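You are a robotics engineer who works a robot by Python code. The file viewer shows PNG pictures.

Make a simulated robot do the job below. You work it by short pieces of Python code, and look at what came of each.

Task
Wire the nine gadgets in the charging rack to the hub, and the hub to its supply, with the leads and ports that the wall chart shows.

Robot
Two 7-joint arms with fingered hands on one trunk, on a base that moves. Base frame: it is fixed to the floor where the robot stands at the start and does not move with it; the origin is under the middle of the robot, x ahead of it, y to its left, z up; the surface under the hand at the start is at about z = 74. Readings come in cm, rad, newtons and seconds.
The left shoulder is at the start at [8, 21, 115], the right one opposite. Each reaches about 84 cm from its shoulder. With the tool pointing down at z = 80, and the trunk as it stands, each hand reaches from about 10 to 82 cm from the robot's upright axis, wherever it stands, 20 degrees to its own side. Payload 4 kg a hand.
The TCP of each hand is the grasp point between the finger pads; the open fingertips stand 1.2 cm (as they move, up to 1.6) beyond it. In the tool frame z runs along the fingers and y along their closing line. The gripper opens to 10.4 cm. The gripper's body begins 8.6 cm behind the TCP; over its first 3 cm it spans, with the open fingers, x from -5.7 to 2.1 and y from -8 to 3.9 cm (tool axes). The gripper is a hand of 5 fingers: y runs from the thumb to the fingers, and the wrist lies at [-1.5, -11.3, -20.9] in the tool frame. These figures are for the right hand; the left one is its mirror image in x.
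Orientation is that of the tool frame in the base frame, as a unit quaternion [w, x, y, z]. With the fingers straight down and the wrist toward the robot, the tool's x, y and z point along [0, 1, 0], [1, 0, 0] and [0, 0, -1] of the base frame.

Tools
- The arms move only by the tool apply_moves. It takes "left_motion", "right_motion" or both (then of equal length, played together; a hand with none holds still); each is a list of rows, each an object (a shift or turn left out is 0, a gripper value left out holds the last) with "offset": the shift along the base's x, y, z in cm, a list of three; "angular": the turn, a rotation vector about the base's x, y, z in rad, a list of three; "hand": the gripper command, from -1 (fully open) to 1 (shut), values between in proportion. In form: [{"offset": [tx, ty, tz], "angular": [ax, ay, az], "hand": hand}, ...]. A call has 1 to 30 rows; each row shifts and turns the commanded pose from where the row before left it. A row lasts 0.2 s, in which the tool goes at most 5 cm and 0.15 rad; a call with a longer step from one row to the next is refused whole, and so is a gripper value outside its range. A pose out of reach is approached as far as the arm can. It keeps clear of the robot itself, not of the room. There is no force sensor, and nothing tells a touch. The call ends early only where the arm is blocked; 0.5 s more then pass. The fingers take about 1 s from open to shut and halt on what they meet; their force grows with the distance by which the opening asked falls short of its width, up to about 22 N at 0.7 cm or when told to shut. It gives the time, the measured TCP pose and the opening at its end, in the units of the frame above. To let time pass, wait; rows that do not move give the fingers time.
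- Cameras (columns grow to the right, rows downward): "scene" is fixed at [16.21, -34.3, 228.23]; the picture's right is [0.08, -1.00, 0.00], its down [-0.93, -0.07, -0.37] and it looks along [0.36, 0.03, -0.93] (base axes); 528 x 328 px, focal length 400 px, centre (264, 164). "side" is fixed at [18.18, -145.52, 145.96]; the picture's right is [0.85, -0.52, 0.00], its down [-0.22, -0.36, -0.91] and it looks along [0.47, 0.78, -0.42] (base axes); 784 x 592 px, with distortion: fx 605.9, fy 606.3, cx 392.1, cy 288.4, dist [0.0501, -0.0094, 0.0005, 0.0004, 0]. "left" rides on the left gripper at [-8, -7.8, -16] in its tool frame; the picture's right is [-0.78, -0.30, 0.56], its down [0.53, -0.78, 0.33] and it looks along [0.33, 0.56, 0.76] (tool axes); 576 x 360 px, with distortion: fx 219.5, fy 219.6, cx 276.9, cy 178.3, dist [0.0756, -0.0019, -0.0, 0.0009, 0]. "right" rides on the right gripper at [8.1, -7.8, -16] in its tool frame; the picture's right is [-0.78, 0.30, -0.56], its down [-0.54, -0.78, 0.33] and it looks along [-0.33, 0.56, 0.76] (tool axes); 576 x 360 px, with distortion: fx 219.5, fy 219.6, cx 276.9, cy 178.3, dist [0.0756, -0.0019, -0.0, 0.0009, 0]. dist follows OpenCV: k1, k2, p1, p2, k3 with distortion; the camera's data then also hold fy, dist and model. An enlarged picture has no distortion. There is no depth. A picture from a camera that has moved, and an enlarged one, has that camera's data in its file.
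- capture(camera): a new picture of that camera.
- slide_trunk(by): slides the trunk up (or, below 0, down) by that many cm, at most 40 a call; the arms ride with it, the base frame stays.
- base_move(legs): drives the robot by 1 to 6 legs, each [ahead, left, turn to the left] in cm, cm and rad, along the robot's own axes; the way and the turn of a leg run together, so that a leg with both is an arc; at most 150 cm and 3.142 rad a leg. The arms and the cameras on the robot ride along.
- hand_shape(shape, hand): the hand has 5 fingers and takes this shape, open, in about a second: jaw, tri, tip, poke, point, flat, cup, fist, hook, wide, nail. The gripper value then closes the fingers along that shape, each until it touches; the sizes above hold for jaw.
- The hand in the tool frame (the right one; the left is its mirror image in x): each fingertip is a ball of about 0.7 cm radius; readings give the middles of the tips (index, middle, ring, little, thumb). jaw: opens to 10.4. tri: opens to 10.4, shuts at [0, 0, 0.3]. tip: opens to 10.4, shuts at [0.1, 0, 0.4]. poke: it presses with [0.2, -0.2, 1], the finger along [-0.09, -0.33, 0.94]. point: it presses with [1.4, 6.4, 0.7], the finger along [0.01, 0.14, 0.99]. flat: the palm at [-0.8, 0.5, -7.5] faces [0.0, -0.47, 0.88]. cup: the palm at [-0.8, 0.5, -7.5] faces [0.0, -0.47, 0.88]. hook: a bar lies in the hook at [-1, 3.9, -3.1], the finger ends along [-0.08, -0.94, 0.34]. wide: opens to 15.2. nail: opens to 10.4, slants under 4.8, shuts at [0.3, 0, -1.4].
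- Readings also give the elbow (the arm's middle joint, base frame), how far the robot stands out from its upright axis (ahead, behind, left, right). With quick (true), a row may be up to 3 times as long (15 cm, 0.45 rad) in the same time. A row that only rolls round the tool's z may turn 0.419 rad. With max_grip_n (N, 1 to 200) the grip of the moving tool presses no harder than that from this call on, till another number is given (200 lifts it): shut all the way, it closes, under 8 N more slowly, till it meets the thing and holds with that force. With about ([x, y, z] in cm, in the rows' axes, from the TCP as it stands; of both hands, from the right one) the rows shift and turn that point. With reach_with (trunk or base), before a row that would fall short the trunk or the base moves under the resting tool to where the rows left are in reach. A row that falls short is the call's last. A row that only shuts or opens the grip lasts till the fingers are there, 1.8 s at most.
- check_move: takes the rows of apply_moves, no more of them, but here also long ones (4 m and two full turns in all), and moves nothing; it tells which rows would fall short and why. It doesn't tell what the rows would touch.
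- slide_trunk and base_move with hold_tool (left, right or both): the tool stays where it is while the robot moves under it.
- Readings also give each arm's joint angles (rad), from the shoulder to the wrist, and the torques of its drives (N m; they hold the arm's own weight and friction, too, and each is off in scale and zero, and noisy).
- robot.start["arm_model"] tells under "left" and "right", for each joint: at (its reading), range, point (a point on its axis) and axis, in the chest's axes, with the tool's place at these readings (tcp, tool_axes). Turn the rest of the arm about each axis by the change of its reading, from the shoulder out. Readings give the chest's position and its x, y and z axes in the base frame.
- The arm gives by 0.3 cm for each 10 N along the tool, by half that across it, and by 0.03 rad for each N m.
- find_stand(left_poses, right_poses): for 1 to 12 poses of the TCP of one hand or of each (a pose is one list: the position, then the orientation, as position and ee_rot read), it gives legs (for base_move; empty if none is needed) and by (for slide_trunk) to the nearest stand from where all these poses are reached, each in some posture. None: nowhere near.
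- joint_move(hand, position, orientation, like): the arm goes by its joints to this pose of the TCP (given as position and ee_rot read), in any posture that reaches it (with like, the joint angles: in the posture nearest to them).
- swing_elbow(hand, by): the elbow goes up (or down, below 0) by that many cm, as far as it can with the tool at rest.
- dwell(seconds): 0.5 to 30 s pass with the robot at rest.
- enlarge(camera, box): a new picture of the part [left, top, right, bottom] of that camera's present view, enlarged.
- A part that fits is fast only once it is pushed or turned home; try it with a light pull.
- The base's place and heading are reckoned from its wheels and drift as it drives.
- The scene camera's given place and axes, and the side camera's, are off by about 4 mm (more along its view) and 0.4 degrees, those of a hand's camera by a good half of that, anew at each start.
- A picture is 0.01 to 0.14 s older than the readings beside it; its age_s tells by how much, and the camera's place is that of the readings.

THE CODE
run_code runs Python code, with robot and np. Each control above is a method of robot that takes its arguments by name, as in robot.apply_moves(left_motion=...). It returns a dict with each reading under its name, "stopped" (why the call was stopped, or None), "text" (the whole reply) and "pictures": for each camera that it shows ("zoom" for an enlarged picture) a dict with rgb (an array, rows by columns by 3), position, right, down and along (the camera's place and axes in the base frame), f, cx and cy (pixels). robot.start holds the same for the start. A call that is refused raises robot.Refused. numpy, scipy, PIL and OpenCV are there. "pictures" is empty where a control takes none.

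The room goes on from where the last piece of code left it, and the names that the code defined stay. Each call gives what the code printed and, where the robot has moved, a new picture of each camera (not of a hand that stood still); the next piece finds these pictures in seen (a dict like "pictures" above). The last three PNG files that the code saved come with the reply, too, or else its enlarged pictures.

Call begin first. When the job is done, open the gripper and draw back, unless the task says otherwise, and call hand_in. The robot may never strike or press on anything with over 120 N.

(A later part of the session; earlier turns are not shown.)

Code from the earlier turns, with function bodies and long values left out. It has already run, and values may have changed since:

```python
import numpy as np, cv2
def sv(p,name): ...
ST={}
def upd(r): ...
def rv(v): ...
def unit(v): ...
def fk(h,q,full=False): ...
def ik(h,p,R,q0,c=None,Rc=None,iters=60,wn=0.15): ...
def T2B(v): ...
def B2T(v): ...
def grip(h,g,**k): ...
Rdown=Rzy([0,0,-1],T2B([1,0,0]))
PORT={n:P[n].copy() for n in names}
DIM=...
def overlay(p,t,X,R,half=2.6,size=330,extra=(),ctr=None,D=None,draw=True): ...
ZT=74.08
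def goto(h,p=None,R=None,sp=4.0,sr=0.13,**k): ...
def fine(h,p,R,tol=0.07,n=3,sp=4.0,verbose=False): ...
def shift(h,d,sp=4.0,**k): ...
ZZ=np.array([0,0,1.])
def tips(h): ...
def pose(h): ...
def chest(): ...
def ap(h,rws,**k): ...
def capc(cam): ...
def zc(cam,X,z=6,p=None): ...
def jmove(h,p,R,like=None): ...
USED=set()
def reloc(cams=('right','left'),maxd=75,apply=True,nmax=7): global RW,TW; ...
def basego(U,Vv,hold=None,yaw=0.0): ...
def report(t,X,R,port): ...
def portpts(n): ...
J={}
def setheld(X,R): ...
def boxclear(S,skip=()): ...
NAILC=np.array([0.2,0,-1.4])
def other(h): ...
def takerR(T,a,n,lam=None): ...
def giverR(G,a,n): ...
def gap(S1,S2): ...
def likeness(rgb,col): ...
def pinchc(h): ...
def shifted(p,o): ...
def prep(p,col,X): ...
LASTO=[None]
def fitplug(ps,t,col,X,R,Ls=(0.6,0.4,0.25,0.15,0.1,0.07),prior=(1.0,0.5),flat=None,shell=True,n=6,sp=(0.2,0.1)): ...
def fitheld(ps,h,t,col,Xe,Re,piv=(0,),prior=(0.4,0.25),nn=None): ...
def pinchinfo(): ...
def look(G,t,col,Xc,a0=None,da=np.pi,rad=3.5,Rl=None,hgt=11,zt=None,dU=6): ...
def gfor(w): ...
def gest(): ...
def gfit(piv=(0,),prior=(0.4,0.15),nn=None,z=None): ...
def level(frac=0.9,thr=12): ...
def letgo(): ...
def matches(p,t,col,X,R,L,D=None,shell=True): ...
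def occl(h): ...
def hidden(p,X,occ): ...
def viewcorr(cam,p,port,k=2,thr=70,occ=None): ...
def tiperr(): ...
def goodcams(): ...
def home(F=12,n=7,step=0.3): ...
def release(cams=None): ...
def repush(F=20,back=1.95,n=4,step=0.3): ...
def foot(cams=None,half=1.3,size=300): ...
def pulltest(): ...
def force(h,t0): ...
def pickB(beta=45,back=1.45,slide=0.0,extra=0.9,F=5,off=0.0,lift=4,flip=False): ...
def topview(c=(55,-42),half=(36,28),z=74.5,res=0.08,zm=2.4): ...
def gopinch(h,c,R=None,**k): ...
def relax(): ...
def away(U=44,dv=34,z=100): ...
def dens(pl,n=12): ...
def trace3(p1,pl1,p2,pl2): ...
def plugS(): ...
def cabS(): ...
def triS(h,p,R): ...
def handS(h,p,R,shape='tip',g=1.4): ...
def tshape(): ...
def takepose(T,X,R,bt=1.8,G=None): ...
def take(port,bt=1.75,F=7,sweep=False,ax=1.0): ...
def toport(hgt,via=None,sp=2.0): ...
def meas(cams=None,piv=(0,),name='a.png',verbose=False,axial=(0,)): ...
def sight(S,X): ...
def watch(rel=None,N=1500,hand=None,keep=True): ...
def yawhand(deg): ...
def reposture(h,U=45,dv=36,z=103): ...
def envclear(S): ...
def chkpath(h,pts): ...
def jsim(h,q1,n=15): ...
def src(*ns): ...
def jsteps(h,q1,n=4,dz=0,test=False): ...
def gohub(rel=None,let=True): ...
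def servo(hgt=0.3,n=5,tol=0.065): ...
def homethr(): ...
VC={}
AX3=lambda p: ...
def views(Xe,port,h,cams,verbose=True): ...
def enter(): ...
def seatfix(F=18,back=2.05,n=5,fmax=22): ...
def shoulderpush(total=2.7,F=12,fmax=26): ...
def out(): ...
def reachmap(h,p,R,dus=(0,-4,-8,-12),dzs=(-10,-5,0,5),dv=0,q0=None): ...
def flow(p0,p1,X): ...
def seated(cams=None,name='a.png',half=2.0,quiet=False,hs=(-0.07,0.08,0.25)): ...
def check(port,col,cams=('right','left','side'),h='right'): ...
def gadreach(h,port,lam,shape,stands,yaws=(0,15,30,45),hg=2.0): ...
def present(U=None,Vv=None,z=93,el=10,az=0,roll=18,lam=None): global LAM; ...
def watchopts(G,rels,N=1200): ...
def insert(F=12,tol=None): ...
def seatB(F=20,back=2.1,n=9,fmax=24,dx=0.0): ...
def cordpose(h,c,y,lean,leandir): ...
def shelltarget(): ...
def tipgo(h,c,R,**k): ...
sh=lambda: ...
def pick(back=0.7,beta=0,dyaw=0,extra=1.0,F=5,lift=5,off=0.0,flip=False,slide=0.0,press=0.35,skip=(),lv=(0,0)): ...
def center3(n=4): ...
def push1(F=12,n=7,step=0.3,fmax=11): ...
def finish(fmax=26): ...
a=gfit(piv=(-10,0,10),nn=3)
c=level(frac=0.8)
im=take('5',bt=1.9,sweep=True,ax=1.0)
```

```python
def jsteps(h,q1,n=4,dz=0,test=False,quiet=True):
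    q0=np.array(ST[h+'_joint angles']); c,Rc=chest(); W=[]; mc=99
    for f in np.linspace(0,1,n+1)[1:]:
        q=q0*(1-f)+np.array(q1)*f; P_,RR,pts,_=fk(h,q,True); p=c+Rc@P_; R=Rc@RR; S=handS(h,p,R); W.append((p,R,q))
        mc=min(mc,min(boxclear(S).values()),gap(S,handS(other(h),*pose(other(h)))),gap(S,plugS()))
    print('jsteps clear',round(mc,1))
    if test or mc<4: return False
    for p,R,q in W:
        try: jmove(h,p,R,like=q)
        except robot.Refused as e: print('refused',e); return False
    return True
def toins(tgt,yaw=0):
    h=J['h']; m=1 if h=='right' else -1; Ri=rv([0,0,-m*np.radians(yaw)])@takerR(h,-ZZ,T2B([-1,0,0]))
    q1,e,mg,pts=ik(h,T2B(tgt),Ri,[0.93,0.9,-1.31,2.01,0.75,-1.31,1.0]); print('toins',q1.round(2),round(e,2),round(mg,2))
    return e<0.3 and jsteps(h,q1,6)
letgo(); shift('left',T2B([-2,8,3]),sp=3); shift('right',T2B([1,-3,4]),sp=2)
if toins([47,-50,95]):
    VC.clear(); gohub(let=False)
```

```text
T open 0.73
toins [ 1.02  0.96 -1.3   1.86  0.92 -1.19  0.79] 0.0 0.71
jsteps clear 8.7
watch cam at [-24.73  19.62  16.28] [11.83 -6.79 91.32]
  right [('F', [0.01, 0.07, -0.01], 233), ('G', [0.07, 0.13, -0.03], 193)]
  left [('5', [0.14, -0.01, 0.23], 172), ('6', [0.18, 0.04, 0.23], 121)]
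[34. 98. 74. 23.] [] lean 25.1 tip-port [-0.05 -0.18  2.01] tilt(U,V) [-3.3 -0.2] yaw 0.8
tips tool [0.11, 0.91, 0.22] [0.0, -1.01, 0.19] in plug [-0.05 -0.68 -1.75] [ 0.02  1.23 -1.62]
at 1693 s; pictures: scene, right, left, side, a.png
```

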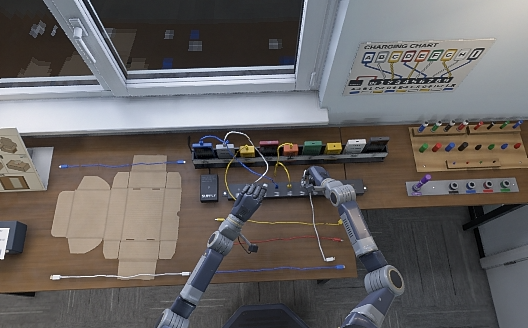

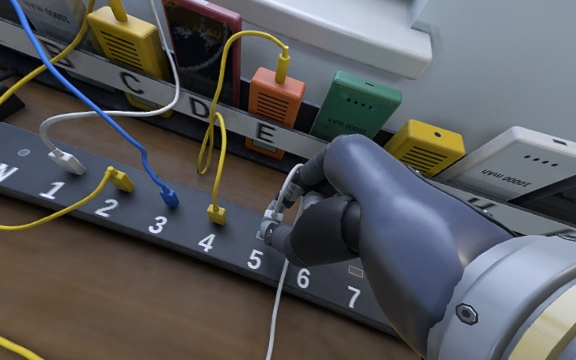

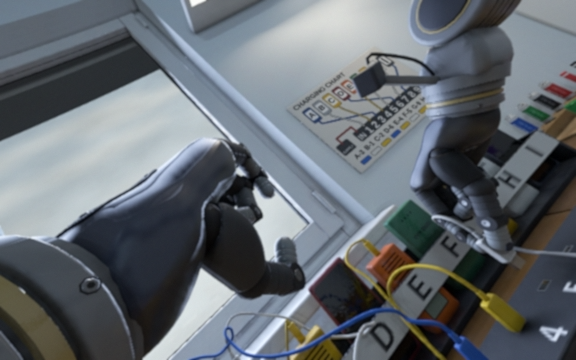

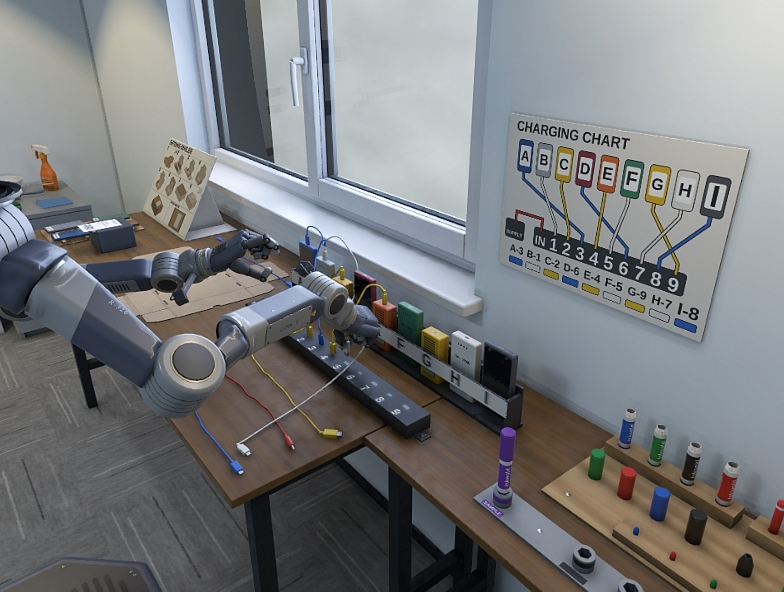

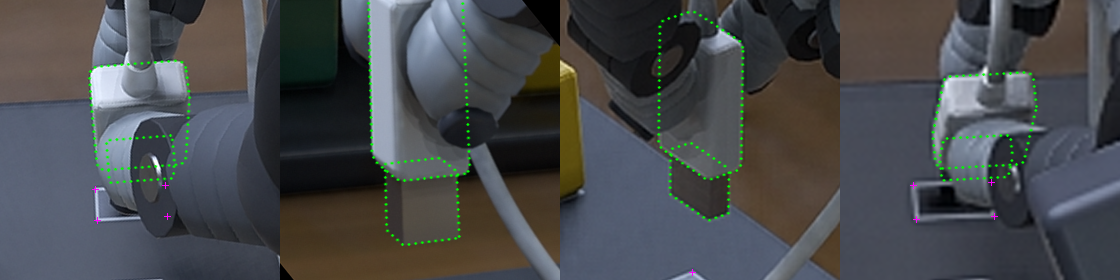

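```python
ok=insert(F=12)
```

```text
[33. 86. 64. 25.] [] lean 25.7 tip-port [-0.05  0.13  0.26] tilt(U,V) [-0.2  0.2] yaw 0.4
[33. 80. 63. 23.] [] lean 25.7 tip-port [0.05 0.03 0.27] tilt(U,V) [-0.2  0.3] yaw 0.2
[32. 80. 40. 23.] [] lean 25.7 tip-port [-0.01  0.02  0.01] tilt(U,V) [0.2 0.7] yaw 0.6
[36. 72. 33. 22.] [] lean 25.9 tip-port [-0.01  0.   -0.18] tilt(U,V) [-0.4  3. ] yaw -0.0
[34. 66. 30. 20.] [] lean 25.9 tip-port [ 0.    0.01 -0.28] tilt(U,V) [-1.4  1.8] yaw -1.0
   gap 0.62 f [ 1.6  1.5 -6.9] pinch [ 0.12  0.24 -1.48]
[32. 62. 28. 20.] [] lean 25.7 tip-port [ 0.02 -0.   -0.36] tilt(U,V) [-2.8 -0.5] yaw 0.9
   gap 0.54 f [ 0.4  1.2 -7.7] pinch [ 0.07  0.19 -1.44]
[29. 61. 23. 20.] [] lean 25.8 tip-port [ 0.01  0.   -0.47] tilt(U,V) [-3.2 -1.3] yaw 0.6
   gap 0.43 f [  1.9   1.5 -11.3] pinch [ 0.02  0.16 -1.34]
seated: gap 0.41 [45. 64. 26. 23.] tip-port [ 0.02 -0.03 -0.48] tilt(U,V) [-0.3 -2.8] yaw 0.1
   push [[2.0, -8.0], (4, 0.45, [1.0, -9.0]), (2, 0.42, [0.0, -15.0])] pinch z 2.91
seated: gap 0.37 [ 8. 80.  7.  7.] tip-port [ 0.14 -0.19 -0.5 ] tilt(U,V) [ -0.4 -14. ] yaw -1.4
insert True
at 1725 s; pictures: scene, right, side, a.png
```

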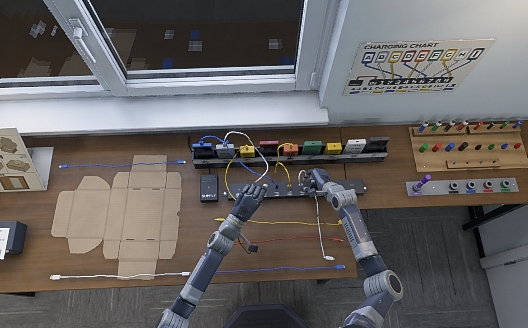

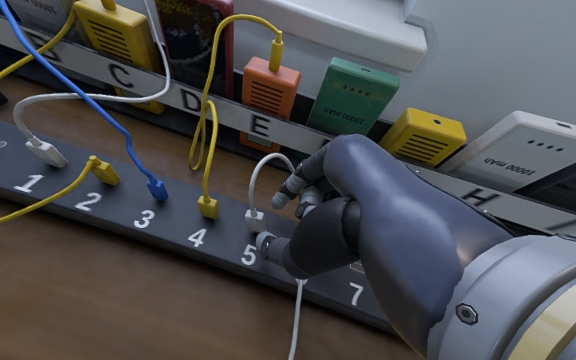

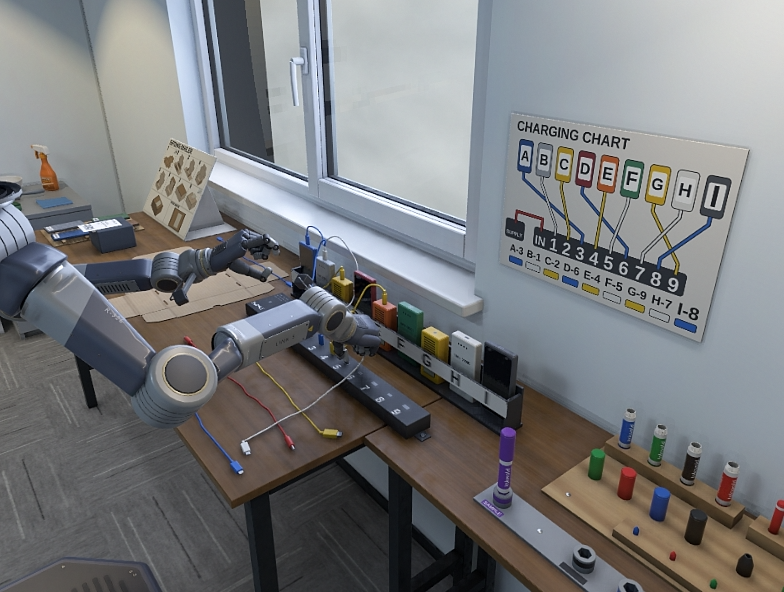

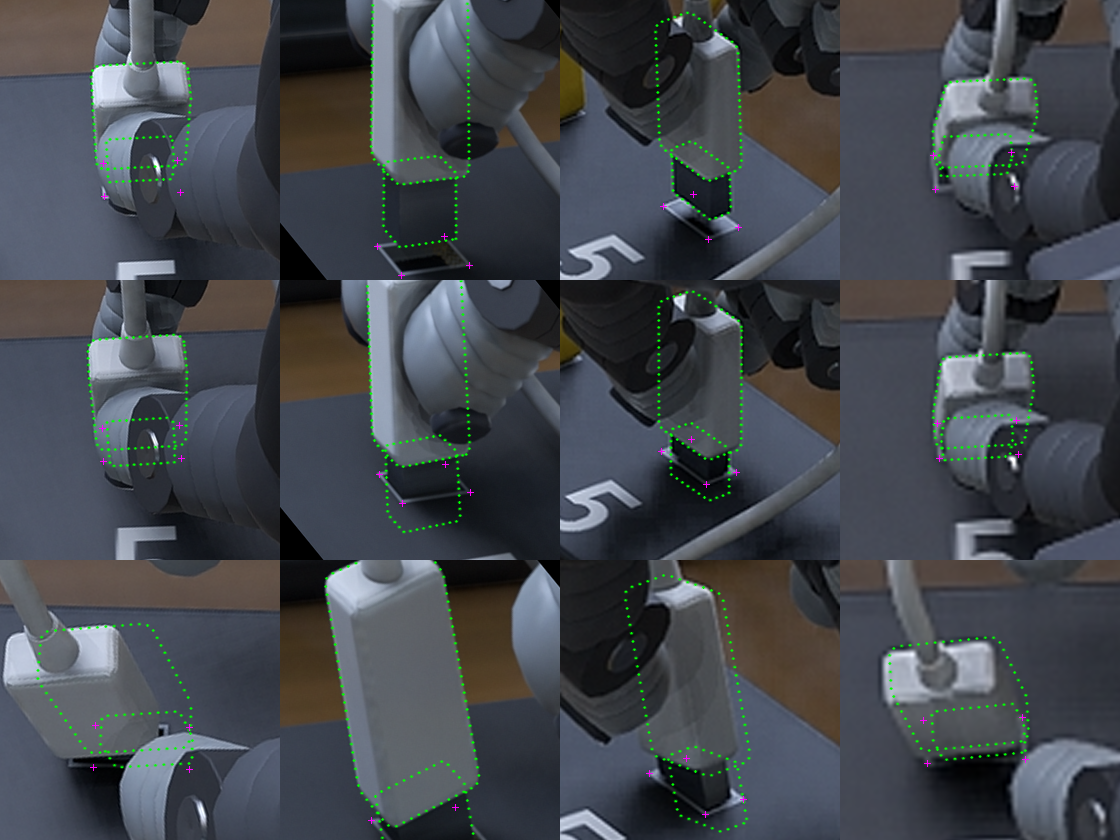

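```python
def seated(cams=None,name='a.png',half=2.0,quiet=False,hs=(-0.07,0.08,0.25),init=None):
    port,t=J['port'],J['t']; x=T2B([0,1,0]); Re=np.c_[x,np.cross(-ZZ,x),-ZZ]
    ps=views(PORT[port]+[0,0,0.1],port,J['h'],cams or J['cams'],False); best=None
    C=[(PORT[port]+[0,0,g],Re) for g in hs]+list(init or [])
    if np.linalg.norm(J.get('X',np.zeros(3))-PORT[port])<1: C.append((J['X'],J['R']))
    for X0,R0 in C:
        X,R,s=fitplug(ps,t,J['col'],X0,R0,Ls=(0.3,0.2,0.15,0.1,0.07),prior=(0.2,0.15),shell=False,n=2,sp=(0.05,0.03))
        if best is None or s.sum()>best[2].sum(): best=(X,R,s,LASTO[0])
    X,R,s,O=best; J['X'],J['R'],J['s']=X,R,s
    if not quiet: print('seated: gap',round(float(X[2]-PORT[port][2]),2),s,end=' '); report(t,X,R,port)
    im=np.hstack([overlay(shifted(p,o),t,X,R,half=half,size=280,extra=portpts(port),ctr=X+[0,0,1.0]) for p,o in zip(ps,O)])
    if name: sv(im,name)
    return im
def tilted(port,t,gap_,tu,tv):
    x=T2B([0,1,0]); Re=np.c_[x,np.cross(-ZZ,x),-ZZ]; z=unit(T2B([np.tan(np.radians(tu)),np.tan(np.radians(tv)),-1])); ax=np.cross(-ZZ,z); R=rv(unit(ax)*np.arcsin(np.linalg.norm(ax)))@Re
    return PORT[port]-[0,0,0.1]-z*(gap_+0.1),R
a=seated(init=[tilted('5','A',g,0,tv) for g in(0.45,0.6) for tv in(-12,-18)])
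```

```text
seated: gap 0.46 [42. 82. 27. 20.] tip-port [ 0.   -0.07 -0.42] tilt(U,V) [ -0.6 -14.1] yaw -0.2
at 1725 s; pictures: a.png
```

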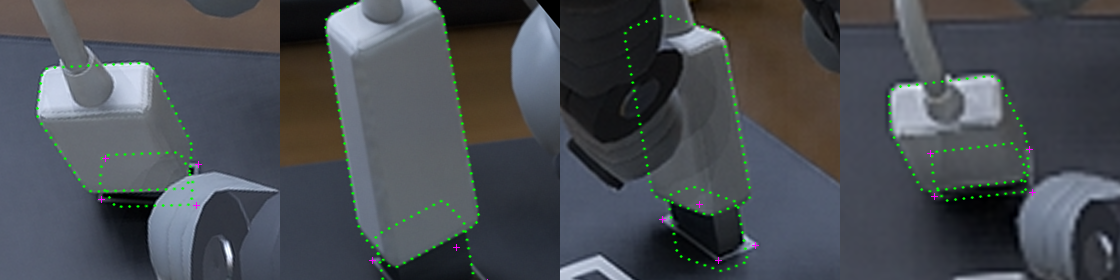

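```python
def handerr(h,port):
    o=viewcorr(h,capc(h),port,occ=None); e=np.mean([x[1] for x in o],0) if o else np.zeros(3); e[2]=0; return e
def seatfix(F=18,back=2.05,n=7,fmax=24,need=14):
    h=J['h']; port=J['port']; X,R=J['X'].copy(),J['R'].copy(); p1,R1=pose(h); m=1 if h=='right' else -1; e=handerr(h,port)
    fine(h,p1+(X-back*R[:,2]-e-pinchc(h))-R1@[0.05*m,-0.05,0],R1,n=2,sp=0.8); t0=np.array(ST[h+'_joint torques']); grip(h,1.0,max_grip_n=7)
    seated(name=None,hs=()); log=[]; f=np.zeros(3); tl=np.degrees(B2T(J['R'][:,2])[:2])
    if abs(tl[1])>6:
        w=T2B([-np.radians(tl[1])*0.8,0,0]); piv=PORT[port]-[0,0,0.15]-e; p1,R1=pose(h); d=(piv+rv(w)@(p1-piv))-p1-[0,0,0.1]
        ap(h,[{'offset':(d/4).tolist(),'angular':(w/4).tolist()}]*4); seated(name=None,hs=(0.25,0.45))
    else: shift(h,T2B([*np.clip(np.radians(tl)*1.5,-0.2,0.2),-0.15]),sp=0.13)
    grip(h,1.0,max_grip_n=F); seated(name=None,quiet=True,hs=(0.0,0.3))
    for i in range(n):
        tl=np.degrees(B2T(J['R'][:,2])[:2]); cor=np.clip(np.radians(tl)*1.8,-0.2,0.2)*(np.abs(tl)>1.5)
        shift(h,T2B([cor[0],cor[1],-0.25 if np.abs(tl).max()<6 else -0.08]),sp=0.13); f=force(h,t0); seated(name=None,quiet=True,hs=(-0.03,0.2)); g=J['X'][2]-PORT[port][2]; tl=np.degrees(B2T(J['R'][:,2])[:2]); log.append((round(-f[2]),round(float(g),2),tl.round().tolist()))
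        if -f[2]>fmax or (-f[2]>need and g<0.03 and np.abs(tl).max()<3) or pinchc(h)[2]-PORT[port][2]<1.3 or np.abs(tl).max()>12: break
    print('   fix',log,round(pinchc(h)[2]-PORT[port][2],2)); shift(h,[0,0,float(np.clip(-f[2]*0.025,0.05,0.6))]); grip(h,0.58); return seated(name=None)
print('check rot',B2T(rv(T2B([-np.radians(-14)*0.8,0,0]))@J['R'][:,2]))
if abs(B2T(rv(T2B([-np.radians(-14)*0.8,0,0]))@J['R'][:,2])[1])<0.1:
    a=seatfix(F=20); sv(a,'a.png')
```

```text
check rot [-0.01 -0.05 -1.  ]
seated: gap 0.47 [24. 59. 22. 17.] tip-port [ 0.04 -0.09 -0.4 ] tilt(U,V) [ -2.8 -13.9] yaw -0.3
seated: gap 0.6 [23. 70. 17. 18.] tip-port [-0.01 -0.01 -0.3 ] tilt(U,V) [-3.5 -3.1] yaw -0.3
   fix [(4, 0.61, [-4.0, -2.0]), (8, 0.58, [-3.0, -1.0]), (8, 0.54, [-2.0, -0.0]), (12, 0.44, [-3.0, 0.0]), (12, 0.39, [-1.0, 1.0]), (12, 0.01, [2.0, -3.0]), (16, 0.0, [2.0, -2.0])] 1.63
seated: gap -0.03 [28. 53.  0. 26.] tip-port [-0.03  0.03 -0.93] tilt(U,V) [-1.3  0.5] yaw 0.1
at 1739 s; pictures: scene, right, side, a.png
```

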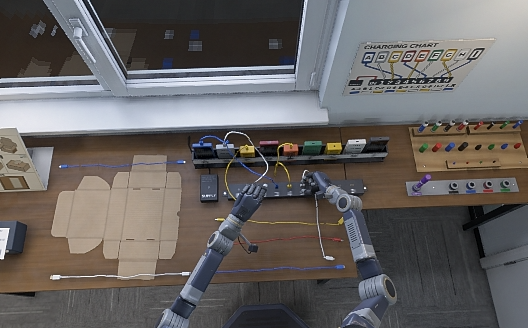

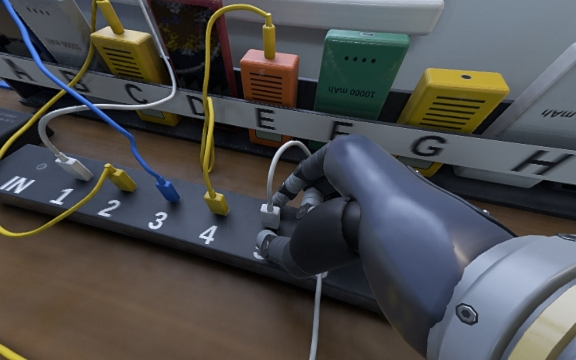

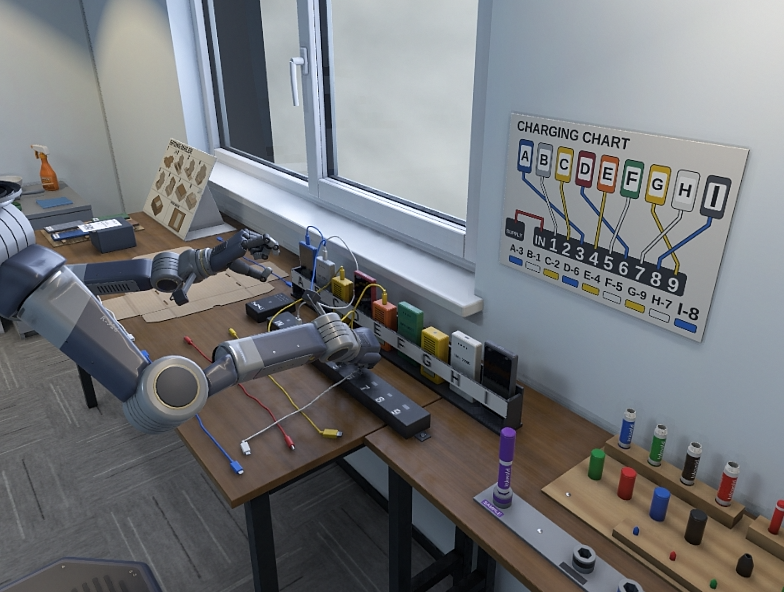

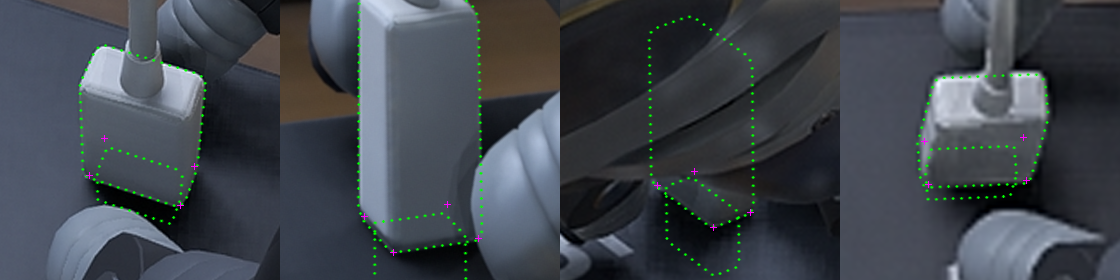

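```python
def push1(F=12,n=8,step=0.3,fmax=21):
    h=J['h']; t=J['t']; sl=DIM[t]['sl']; firm=False; t0=J['t0']; nh=0
    for i in range(n):
        e,tl=tiperr()
        if not firm and e[2]<-0.22 and F: grip(h,1.0,max_grip_n=F); firm=True
        cor=np.clip(np.radians(tl)*1.8*0.8,-0.16,0.16)*(np.abs(tl)>1.5)
        dz=step if sl+e[2]>0.1 else 0.17
        if np.abs(tl).max()>6 and e[2]<-0.25: dz=0.1
        shift(h,T2B([cor[0],cor[1],-dz]),sp=0.16); f=force(h,t0); J['im']=meas(J['cams']); e2,tl=tiperr(); pc=(pinchc(h)-J['X'])@J['R']
        print('   gap',round(sl+e2[2],2),'f',f,'pinch',pc.round(2)); J['f']=f
        if np.abs(tl).max()>11 or np.abs(e2[:2]).max()>0.25 or J['s'].sum()<(18 if t=='B' else 25): return False
        nh+=sl+e2[2]<0.09
        if nh>1 or (e2[2]<-0.33 and (pc[2]>-1.1 or -f[2]>fmax)): break
    return bool(e2[2]<-0.3)
def finish(fmax=26):
    h=J['h']; f=force(h,J['t0']); shift(h,[0,0,float(np.clip(-f[2]*0.02,0.03,0.4))]); grip(h,0.58 if J['t']!='B' else 0.55); shift(h,[0,0,0.6]); im=seated(name=None)
    g=J['X'][2]-PORT[J['port']][2]; tl=np.degrees(B2T(J['R'][:,2])[:2])
    if J['t']!='B' and J['s'].sum()>70 and np.abs(tl).max()<12 and (g>0.09 or np.abs(tl).max()>4.5): im=seatfix(F=20 if J['t']=='A' else 17)
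    return im
def hubout():
    h=J['h']; m=1 if h=='right' else -1
    shift(h,T2B([-0.3,-1.8*m,1.3]),sp=1); shift(h,T2B([-1.5,-1.2*m,2.2]),sp=1); shift(h,T2B([-4,-1*m,3.5]),sp=2); im=seated(name=None); USED.add(J['port']); shift(h,T2B([-5,-4*m,8]),sp=3); return im
a=hubout(); shift('left',T2B([-3,8,6]),sp=3); goto('left',T2B([44,-6,101]),Rdown); print(ST['left_joint angles'])
goto('right',T2B([44,-68,96]),Rdown); upd(robot.hand_shape(shape='nail',hand='right'))
im=look('right','C','white',T2B([33.5,-62,74.5]),a0=T2B([-0.5,-0.8,0]),da=1.0,rad=2.5,dU=6); sv(a,'a.png'); sv(im,'b.png'); print(ST['right_joint angles'])
```

```text
seated: gap -0.04 [36. 69.  7. 28.] tip-port [ 0.04 -0.02 -0.93] tilt(U,V) [-0.5 -0.3] yaw -0.0
[1.3, 1.628, -1.466, 1.927, 1.262, -1.131, 0.705]
lying [ 32.82 -63.    74.43] [-0.21 -0.98 -0.  ] [111.]
coarse 1.03
[1.646, 0.855, -1.646, 1.932, 0.707, -1.124, 0.278]
at 1752 s; pictures: scene, right, left, side, a.png, b.png
```

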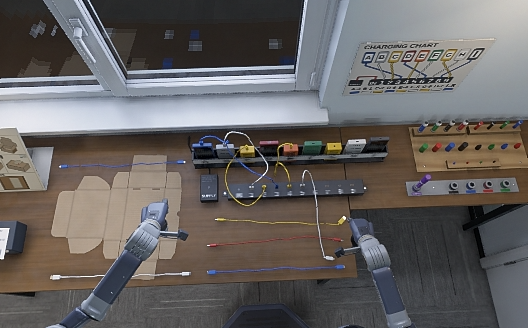

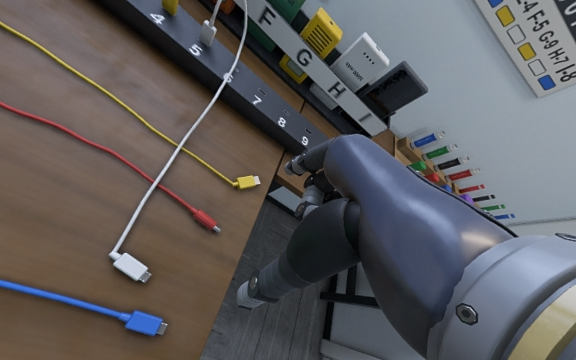

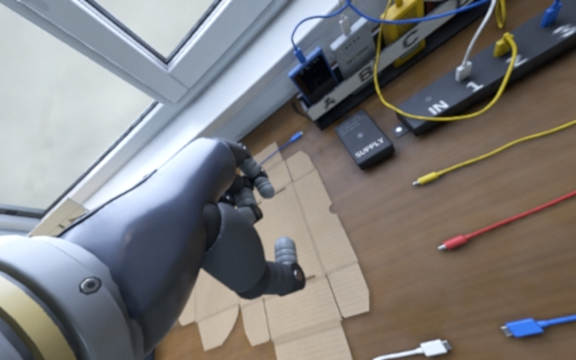

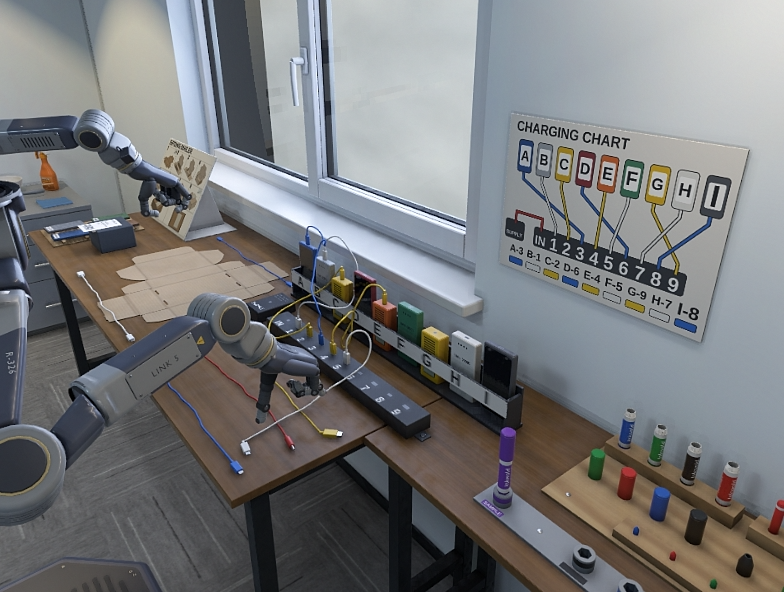

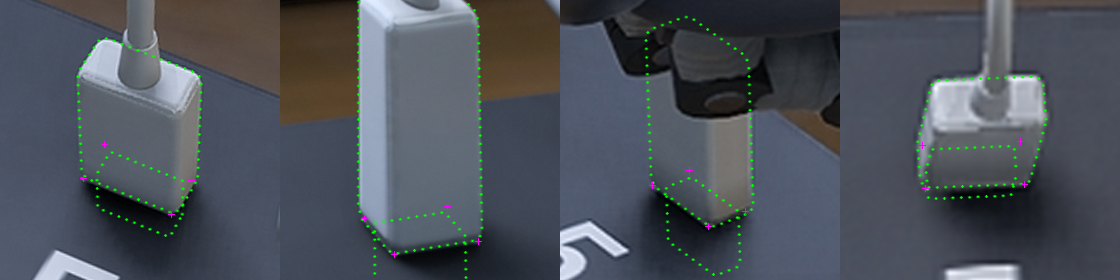

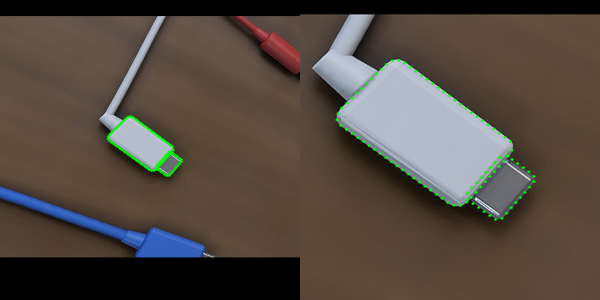

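```python
def touchdown(h,pg,Rg,press=0.35,verbose=True):
    fine(h,pg+[0,0,0.5],Rg,n=1,sp=0.8); p0=pose(h)[0]; e=pg-p0; zt=J.get('zt') or ZT
    shift(h,[e[0],e[1],e[2]-press],sp=0.45); e=pg-pose(h)[0]
    if e[2]<0.08: shift(h,[e[0]*0.6,e[1]*0.6,e[2]-0.2],sp=0.3)
    if verbose: print('down',B2T(pose(h)[0]-pg),[round(float(x[2]-zt),2) for x in tips(h)])
a=pick(back=0.75,extra=0.8); print(ST['right_joint angles'])
if a is not None: sv(a,'a.png')
gadreach('left','F',25,'tip',[(1,-55),(1,-62),(1,-70),(1,-78)],yaws=(0,))
```

```text
clear {'hub': 19.37, 'marker': 31.44, 'rack': 33.47, 'G': 34.81}
corr [ 0.25 -0.03  0.  ] [73.]
down [-0.02 -0.11 -0.19] [0.66, 0.71]
opening 0.77 [0.33, 1.0, -1.24] [0.18, -1.31, -1.52]
[1.642, 0.991, -2.25, 2.068, 0.126, -1.042, 1.176]
yaw 0 {'rackback': 4.05, 'E': 5.3, 'sill': 5.56, 'G': 6.18} plugs 3.0 [0.4, 0.53, 0.57, 0.5]
at 1763 s; pictures: scene, right, side, a.png
```

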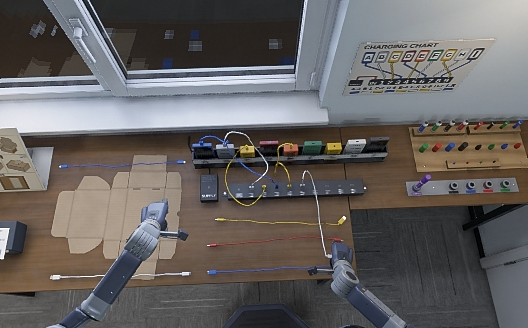

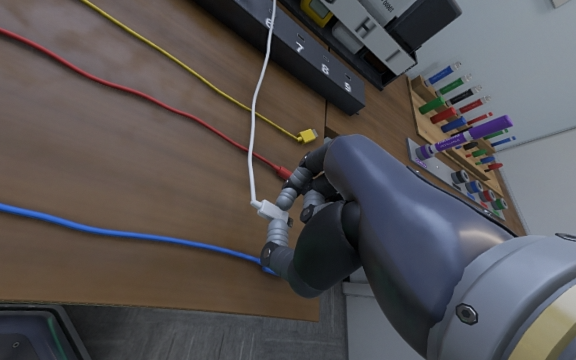

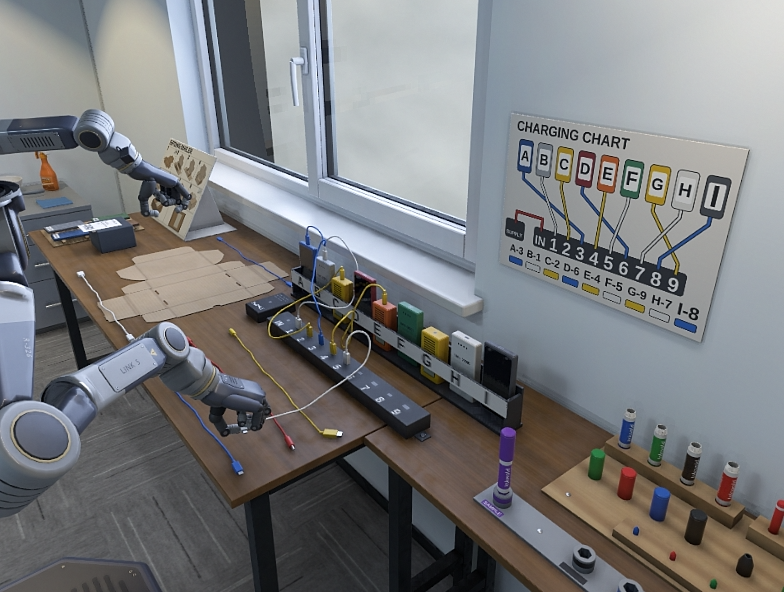

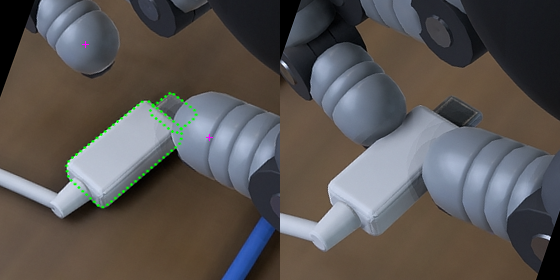

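```python
goto('right',T2B([45,-67,87]),Rdown,sp=1.5,sr=0.08); reposture('left',U=44,dv=30,z=102)
basego(0.7,-68,hold='right'); reloc(); print(ST['right_joint angles'],ST['right_opening'])
b=present()
if b is not None:
    c=level(thr=15); sv(np.vstack([b,c]) if c is not None else b,'a.png')
```

```text
[1.183, 1.229, -1.134, 1.913, 1.019, -1.52, 0.511] [ 12.92  10.87 108.02]
base [  0.95 -68.21   0.01] None
reloc [ 0.2  -0.29] 0.52 [('r6', 0.08), ('rG', 0.06), ('l6', 0.05), ('l7', 0.04), ('l8', 0.02), ('lD', 0.02), ('lF', 0.06)]
[0.276, 1.162, -1.662, 1.817, 0.503, -1.58, 1.553] 0.75
open 0.75 T [1.599, 0.499, -1.354, 2.049, 1.257, -1.417, 1.951]
gfit [37. 21.] [ 50.   -69.31  93.13] axis [ 0.09 -0.98 -0.16] pinch at [-0.5   0.11 -0.82] off [ 0.22 -0.08]
at 1785 s; pictures: scene, right, left, side, a.png
```

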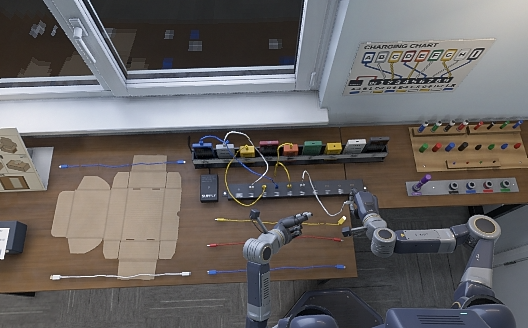

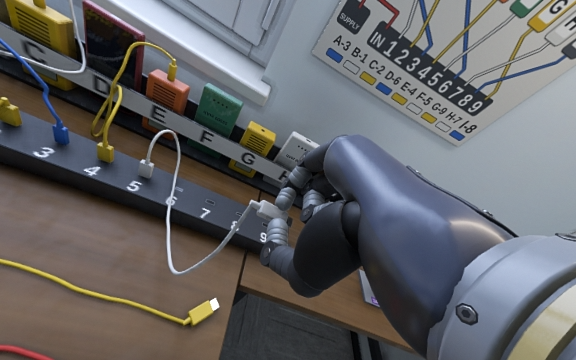

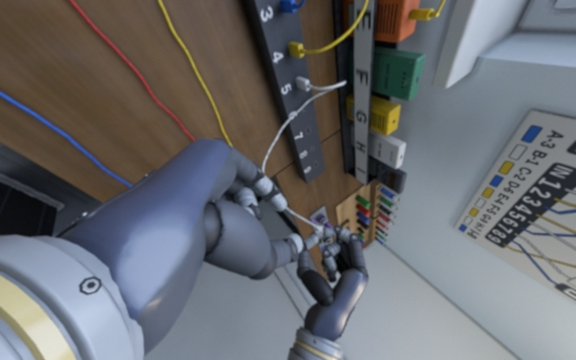

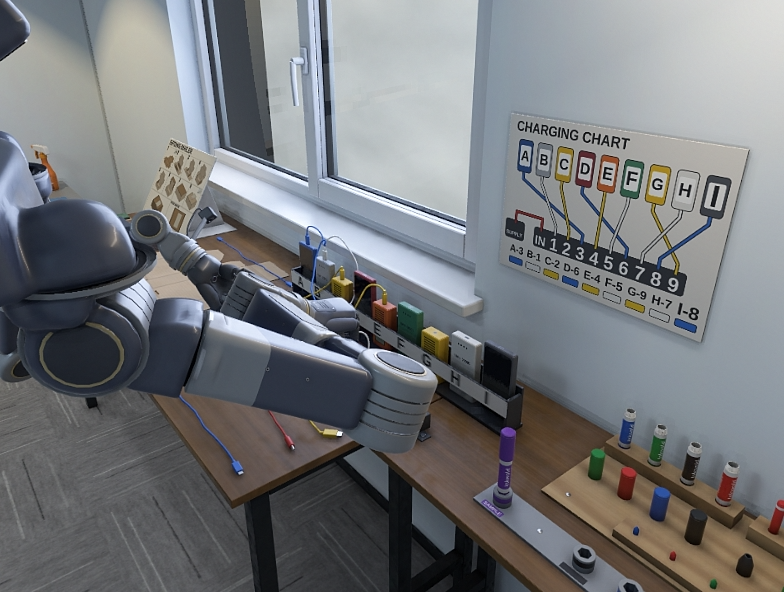

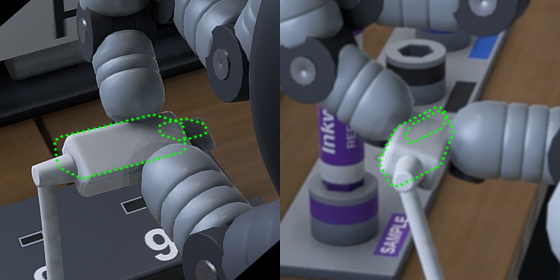

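```python
def nominal(back=0.7):
    G=J['G']; m=1 if G=='right' else -1; a=np.array([-m,0,0.]); x=np.array([0,1.,0]); J['GR']=np.c_[x,np.cross(a,x),a]; J['GX']=NAILC*[m,1,1]+back*a+[0,-0.1,0.3]
nominal(0.75); a=gfit(piv=(-20,-8,0,8,20),prior=(0.25,0.08),nn=3); sv(a,'a.png')
```

```text
gfit [48. 16.] [ 49.73 -69.2   93.36] axis [ 0.05 -0.99 -0.17] pinch at [-0.11  0.17 -0.65] off [ 0.19 -0.34]
at 1785 s; pictures: a.png
```

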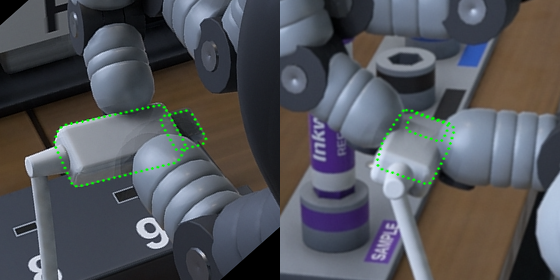

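```python
im=take('F',bt=1.95,sweep=True,ax=0.7)
if im is not None: sv(im,'a.png')
print(ST['left_joint angles'])
```

```text
gap 0.51 0.3 every row is in reach
gfit [21. 29.] [ 49.9  -69.74  93.02] axis [ 0.02 -1.   -0.03] pinch at [-0.09  0.55 -1.01] off [0.31 0.35]
CHECK
[1.07, 0.471, -1.45, 1.963, 0.784, -1.087, 2.44]
at 1790 s; pictures: scene, left, side, a.png
```

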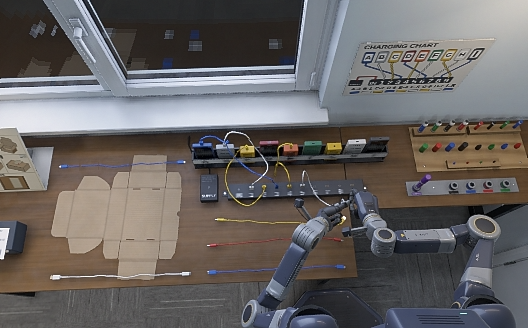

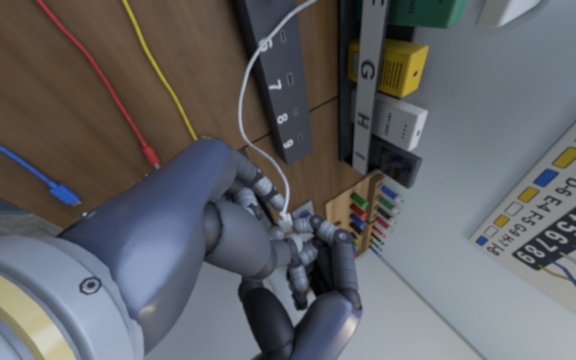

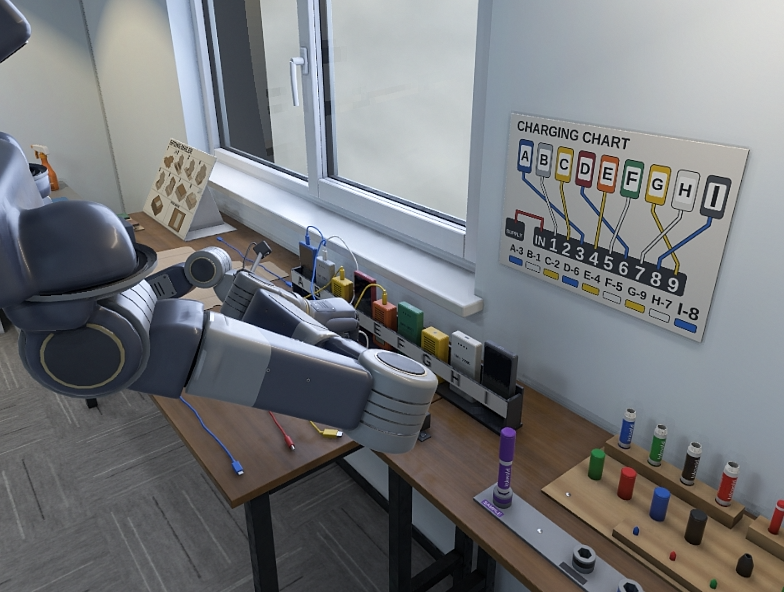

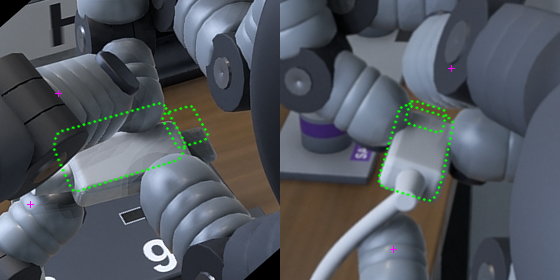

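```python
def closeon(port,X,R,bt=1.95,F=7):
    T=other(J['G']); G=J['G']; pT,RTk=takepose(T,X,R,bt); fine(T,pT,RTk,n=2,sp=0.8)
    grip(T,1.0,max_grip_n=F); upd(robot.dwell(seconds=0.5)); print('T',ST[T+'_opening'],ST[T+'_fingertips'][:2],ST[T+'_fingertips'][4])
    J.update(h=T,port=port,cams=(T,G,'side','scene')); setheld(X,R)
    return np.hstack([overlay(zc(c,X,4),J['t'],X,R,half=3,size=280,extra=tips(T),draw=False) for c in(G,T)])
nominal(0.65); X,R=gest(); Q=rv(pose('right')[1][:,1]*np.radians(0)); a=gfit(piv=(-12,-6,0,6,12),prior=(0.12,0.05),nn=3); sv(a,'a.png')
```

```text
gfit [32. 30.] [ 49.7  -69.42  93.17] axis [-0.03 -1.   -0.05] pinch at [ 0.02  0.36 -0.68] off [ 0.26 -0.13]
at 1790 s; pictures: a.png
```

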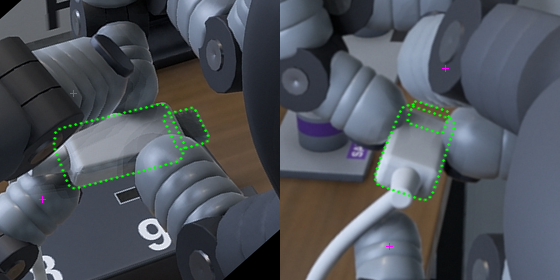

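```python
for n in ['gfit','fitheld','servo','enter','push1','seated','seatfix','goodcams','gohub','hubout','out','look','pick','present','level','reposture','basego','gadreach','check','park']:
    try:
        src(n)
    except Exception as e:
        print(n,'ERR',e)
X,R=gest(); im=closeon('F',X,R,bt=1.95); sv(im,'a.png')
```

```text
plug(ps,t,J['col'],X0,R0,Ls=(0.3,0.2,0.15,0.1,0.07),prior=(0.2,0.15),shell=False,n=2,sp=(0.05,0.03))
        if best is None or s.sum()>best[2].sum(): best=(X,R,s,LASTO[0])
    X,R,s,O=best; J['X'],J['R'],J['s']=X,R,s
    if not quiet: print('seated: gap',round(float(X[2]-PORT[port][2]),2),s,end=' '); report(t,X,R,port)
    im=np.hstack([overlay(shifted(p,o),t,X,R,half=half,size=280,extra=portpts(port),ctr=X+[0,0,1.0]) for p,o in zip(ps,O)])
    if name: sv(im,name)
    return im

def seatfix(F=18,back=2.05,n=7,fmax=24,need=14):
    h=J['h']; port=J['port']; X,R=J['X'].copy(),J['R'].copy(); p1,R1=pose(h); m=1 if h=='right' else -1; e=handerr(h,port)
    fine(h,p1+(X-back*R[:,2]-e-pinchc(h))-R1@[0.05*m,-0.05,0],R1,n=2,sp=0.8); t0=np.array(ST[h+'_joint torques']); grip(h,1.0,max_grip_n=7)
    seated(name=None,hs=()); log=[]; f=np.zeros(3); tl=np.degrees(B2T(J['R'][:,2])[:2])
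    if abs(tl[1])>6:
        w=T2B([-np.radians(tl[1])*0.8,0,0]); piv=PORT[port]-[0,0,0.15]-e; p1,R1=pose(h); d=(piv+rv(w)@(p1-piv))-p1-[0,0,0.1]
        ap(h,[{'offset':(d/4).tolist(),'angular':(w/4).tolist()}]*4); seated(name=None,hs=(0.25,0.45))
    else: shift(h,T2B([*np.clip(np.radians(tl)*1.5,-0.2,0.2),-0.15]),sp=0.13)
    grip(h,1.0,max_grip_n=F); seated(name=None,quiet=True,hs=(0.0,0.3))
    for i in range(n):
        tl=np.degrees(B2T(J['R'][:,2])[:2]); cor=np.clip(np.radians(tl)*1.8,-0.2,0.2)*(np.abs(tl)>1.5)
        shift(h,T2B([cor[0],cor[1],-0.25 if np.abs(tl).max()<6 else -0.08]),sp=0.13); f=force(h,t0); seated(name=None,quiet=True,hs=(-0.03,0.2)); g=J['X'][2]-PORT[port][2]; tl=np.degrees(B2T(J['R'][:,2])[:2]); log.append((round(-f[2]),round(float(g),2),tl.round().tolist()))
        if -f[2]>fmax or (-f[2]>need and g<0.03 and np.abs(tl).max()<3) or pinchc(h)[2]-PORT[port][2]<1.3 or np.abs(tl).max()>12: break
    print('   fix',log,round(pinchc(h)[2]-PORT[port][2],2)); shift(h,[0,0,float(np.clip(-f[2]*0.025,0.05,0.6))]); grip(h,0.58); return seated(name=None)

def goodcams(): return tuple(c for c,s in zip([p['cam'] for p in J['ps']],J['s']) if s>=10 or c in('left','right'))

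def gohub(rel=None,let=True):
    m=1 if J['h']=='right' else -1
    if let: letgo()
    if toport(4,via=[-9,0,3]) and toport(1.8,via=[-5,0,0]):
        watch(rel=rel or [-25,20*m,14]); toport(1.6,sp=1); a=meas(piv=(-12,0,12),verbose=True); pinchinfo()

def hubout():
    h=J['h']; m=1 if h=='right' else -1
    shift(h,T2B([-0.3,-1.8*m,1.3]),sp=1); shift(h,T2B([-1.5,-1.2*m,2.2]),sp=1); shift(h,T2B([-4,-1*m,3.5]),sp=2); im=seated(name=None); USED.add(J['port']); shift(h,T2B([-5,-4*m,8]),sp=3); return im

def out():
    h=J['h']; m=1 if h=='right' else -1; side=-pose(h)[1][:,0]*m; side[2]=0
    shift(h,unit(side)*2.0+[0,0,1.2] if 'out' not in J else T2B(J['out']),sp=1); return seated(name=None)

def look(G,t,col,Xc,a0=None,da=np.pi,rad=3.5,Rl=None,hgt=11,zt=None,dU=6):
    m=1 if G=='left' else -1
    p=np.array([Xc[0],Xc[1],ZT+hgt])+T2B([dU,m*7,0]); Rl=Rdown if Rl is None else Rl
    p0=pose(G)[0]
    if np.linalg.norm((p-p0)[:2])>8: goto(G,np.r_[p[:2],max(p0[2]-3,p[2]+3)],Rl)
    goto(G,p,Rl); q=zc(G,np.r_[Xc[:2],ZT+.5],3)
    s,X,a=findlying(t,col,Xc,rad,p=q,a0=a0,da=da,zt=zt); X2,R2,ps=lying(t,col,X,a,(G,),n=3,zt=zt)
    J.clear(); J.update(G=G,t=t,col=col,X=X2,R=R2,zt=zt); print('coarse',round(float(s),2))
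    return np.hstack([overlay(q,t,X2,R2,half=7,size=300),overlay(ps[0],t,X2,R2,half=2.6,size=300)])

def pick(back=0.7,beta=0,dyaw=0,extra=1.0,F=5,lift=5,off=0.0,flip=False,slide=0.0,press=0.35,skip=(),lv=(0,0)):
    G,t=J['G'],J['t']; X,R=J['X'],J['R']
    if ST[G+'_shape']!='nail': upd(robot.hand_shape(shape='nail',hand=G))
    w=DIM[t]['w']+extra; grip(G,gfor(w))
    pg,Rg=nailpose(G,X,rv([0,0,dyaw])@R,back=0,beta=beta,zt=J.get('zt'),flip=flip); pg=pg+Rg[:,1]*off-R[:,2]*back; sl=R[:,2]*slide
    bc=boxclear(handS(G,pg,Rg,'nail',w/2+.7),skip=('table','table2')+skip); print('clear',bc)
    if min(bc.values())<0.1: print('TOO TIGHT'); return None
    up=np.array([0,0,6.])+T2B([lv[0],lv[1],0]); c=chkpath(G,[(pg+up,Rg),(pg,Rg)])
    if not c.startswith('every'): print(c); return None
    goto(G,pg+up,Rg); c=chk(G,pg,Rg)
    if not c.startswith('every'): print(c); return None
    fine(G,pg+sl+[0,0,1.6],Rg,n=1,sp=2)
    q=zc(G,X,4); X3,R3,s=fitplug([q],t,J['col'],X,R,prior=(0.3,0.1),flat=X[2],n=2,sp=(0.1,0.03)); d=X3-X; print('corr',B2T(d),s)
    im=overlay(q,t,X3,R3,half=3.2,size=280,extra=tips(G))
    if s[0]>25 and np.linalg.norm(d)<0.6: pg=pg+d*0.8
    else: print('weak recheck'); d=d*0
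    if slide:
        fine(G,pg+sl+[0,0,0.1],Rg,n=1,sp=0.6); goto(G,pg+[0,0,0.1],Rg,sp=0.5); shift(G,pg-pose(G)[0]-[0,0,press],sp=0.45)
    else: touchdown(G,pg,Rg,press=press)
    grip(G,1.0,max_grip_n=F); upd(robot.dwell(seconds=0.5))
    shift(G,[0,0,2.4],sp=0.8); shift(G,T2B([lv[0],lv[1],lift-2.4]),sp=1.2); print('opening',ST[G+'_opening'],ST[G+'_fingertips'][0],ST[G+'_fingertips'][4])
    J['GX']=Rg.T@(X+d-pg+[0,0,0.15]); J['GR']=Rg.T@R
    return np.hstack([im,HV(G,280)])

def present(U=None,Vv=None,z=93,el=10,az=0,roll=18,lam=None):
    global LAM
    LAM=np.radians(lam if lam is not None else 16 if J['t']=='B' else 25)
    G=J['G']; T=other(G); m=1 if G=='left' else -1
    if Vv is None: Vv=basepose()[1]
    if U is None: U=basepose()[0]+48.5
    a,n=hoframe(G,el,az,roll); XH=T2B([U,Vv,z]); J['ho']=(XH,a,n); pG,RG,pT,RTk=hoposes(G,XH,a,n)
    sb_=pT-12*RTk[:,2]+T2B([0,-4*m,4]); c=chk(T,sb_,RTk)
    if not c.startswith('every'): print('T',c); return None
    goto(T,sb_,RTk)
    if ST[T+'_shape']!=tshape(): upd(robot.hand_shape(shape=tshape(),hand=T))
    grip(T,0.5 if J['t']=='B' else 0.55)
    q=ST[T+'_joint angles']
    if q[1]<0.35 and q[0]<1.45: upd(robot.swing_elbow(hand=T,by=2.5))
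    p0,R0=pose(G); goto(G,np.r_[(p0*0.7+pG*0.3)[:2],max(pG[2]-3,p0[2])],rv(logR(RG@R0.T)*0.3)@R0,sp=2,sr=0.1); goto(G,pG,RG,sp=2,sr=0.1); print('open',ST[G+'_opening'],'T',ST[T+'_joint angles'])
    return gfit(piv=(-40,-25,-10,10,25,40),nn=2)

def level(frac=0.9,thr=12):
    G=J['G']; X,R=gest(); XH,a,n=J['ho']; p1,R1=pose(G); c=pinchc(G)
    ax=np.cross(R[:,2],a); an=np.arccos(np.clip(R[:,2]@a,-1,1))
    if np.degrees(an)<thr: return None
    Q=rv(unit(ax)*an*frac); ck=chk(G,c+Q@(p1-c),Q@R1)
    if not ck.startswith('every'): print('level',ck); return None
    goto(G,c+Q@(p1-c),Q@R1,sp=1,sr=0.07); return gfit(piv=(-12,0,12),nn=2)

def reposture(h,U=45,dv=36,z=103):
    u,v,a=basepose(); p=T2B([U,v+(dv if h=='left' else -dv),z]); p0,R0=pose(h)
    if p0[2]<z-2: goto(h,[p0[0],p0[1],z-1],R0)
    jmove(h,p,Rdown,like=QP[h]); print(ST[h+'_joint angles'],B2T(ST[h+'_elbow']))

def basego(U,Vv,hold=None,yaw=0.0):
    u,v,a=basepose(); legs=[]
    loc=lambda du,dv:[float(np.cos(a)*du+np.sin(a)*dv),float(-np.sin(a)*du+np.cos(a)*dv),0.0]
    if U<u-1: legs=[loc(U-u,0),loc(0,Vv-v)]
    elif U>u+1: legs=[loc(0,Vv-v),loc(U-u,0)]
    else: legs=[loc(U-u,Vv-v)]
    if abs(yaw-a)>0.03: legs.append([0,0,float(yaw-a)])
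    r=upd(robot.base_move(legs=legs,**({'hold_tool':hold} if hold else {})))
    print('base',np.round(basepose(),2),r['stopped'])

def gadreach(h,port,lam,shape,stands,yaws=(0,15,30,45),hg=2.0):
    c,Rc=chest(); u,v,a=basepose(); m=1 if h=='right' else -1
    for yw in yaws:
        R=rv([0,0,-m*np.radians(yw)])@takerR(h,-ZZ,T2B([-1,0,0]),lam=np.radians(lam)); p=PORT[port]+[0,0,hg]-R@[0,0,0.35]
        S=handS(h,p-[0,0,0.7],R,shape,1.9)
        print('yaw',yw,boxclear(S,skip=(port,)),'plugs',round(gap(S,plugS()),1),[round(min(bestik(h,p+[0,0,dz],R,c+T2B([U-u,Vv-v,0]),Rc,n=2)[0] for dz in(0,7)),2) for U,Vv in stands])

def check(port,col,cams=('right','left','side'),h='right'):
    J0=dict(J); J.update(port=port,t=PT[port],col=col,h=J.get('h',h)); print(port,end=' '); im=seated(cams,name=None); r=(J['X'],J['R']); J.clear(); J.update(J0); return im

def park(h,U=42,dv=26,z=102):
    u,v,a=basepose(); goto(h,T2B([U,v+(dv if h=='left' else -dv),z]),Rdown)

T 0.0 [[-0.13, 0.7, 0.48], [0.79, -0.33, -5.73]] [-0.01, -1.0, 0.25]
at 1794 s; pictures: scene, left, side, a.png
```

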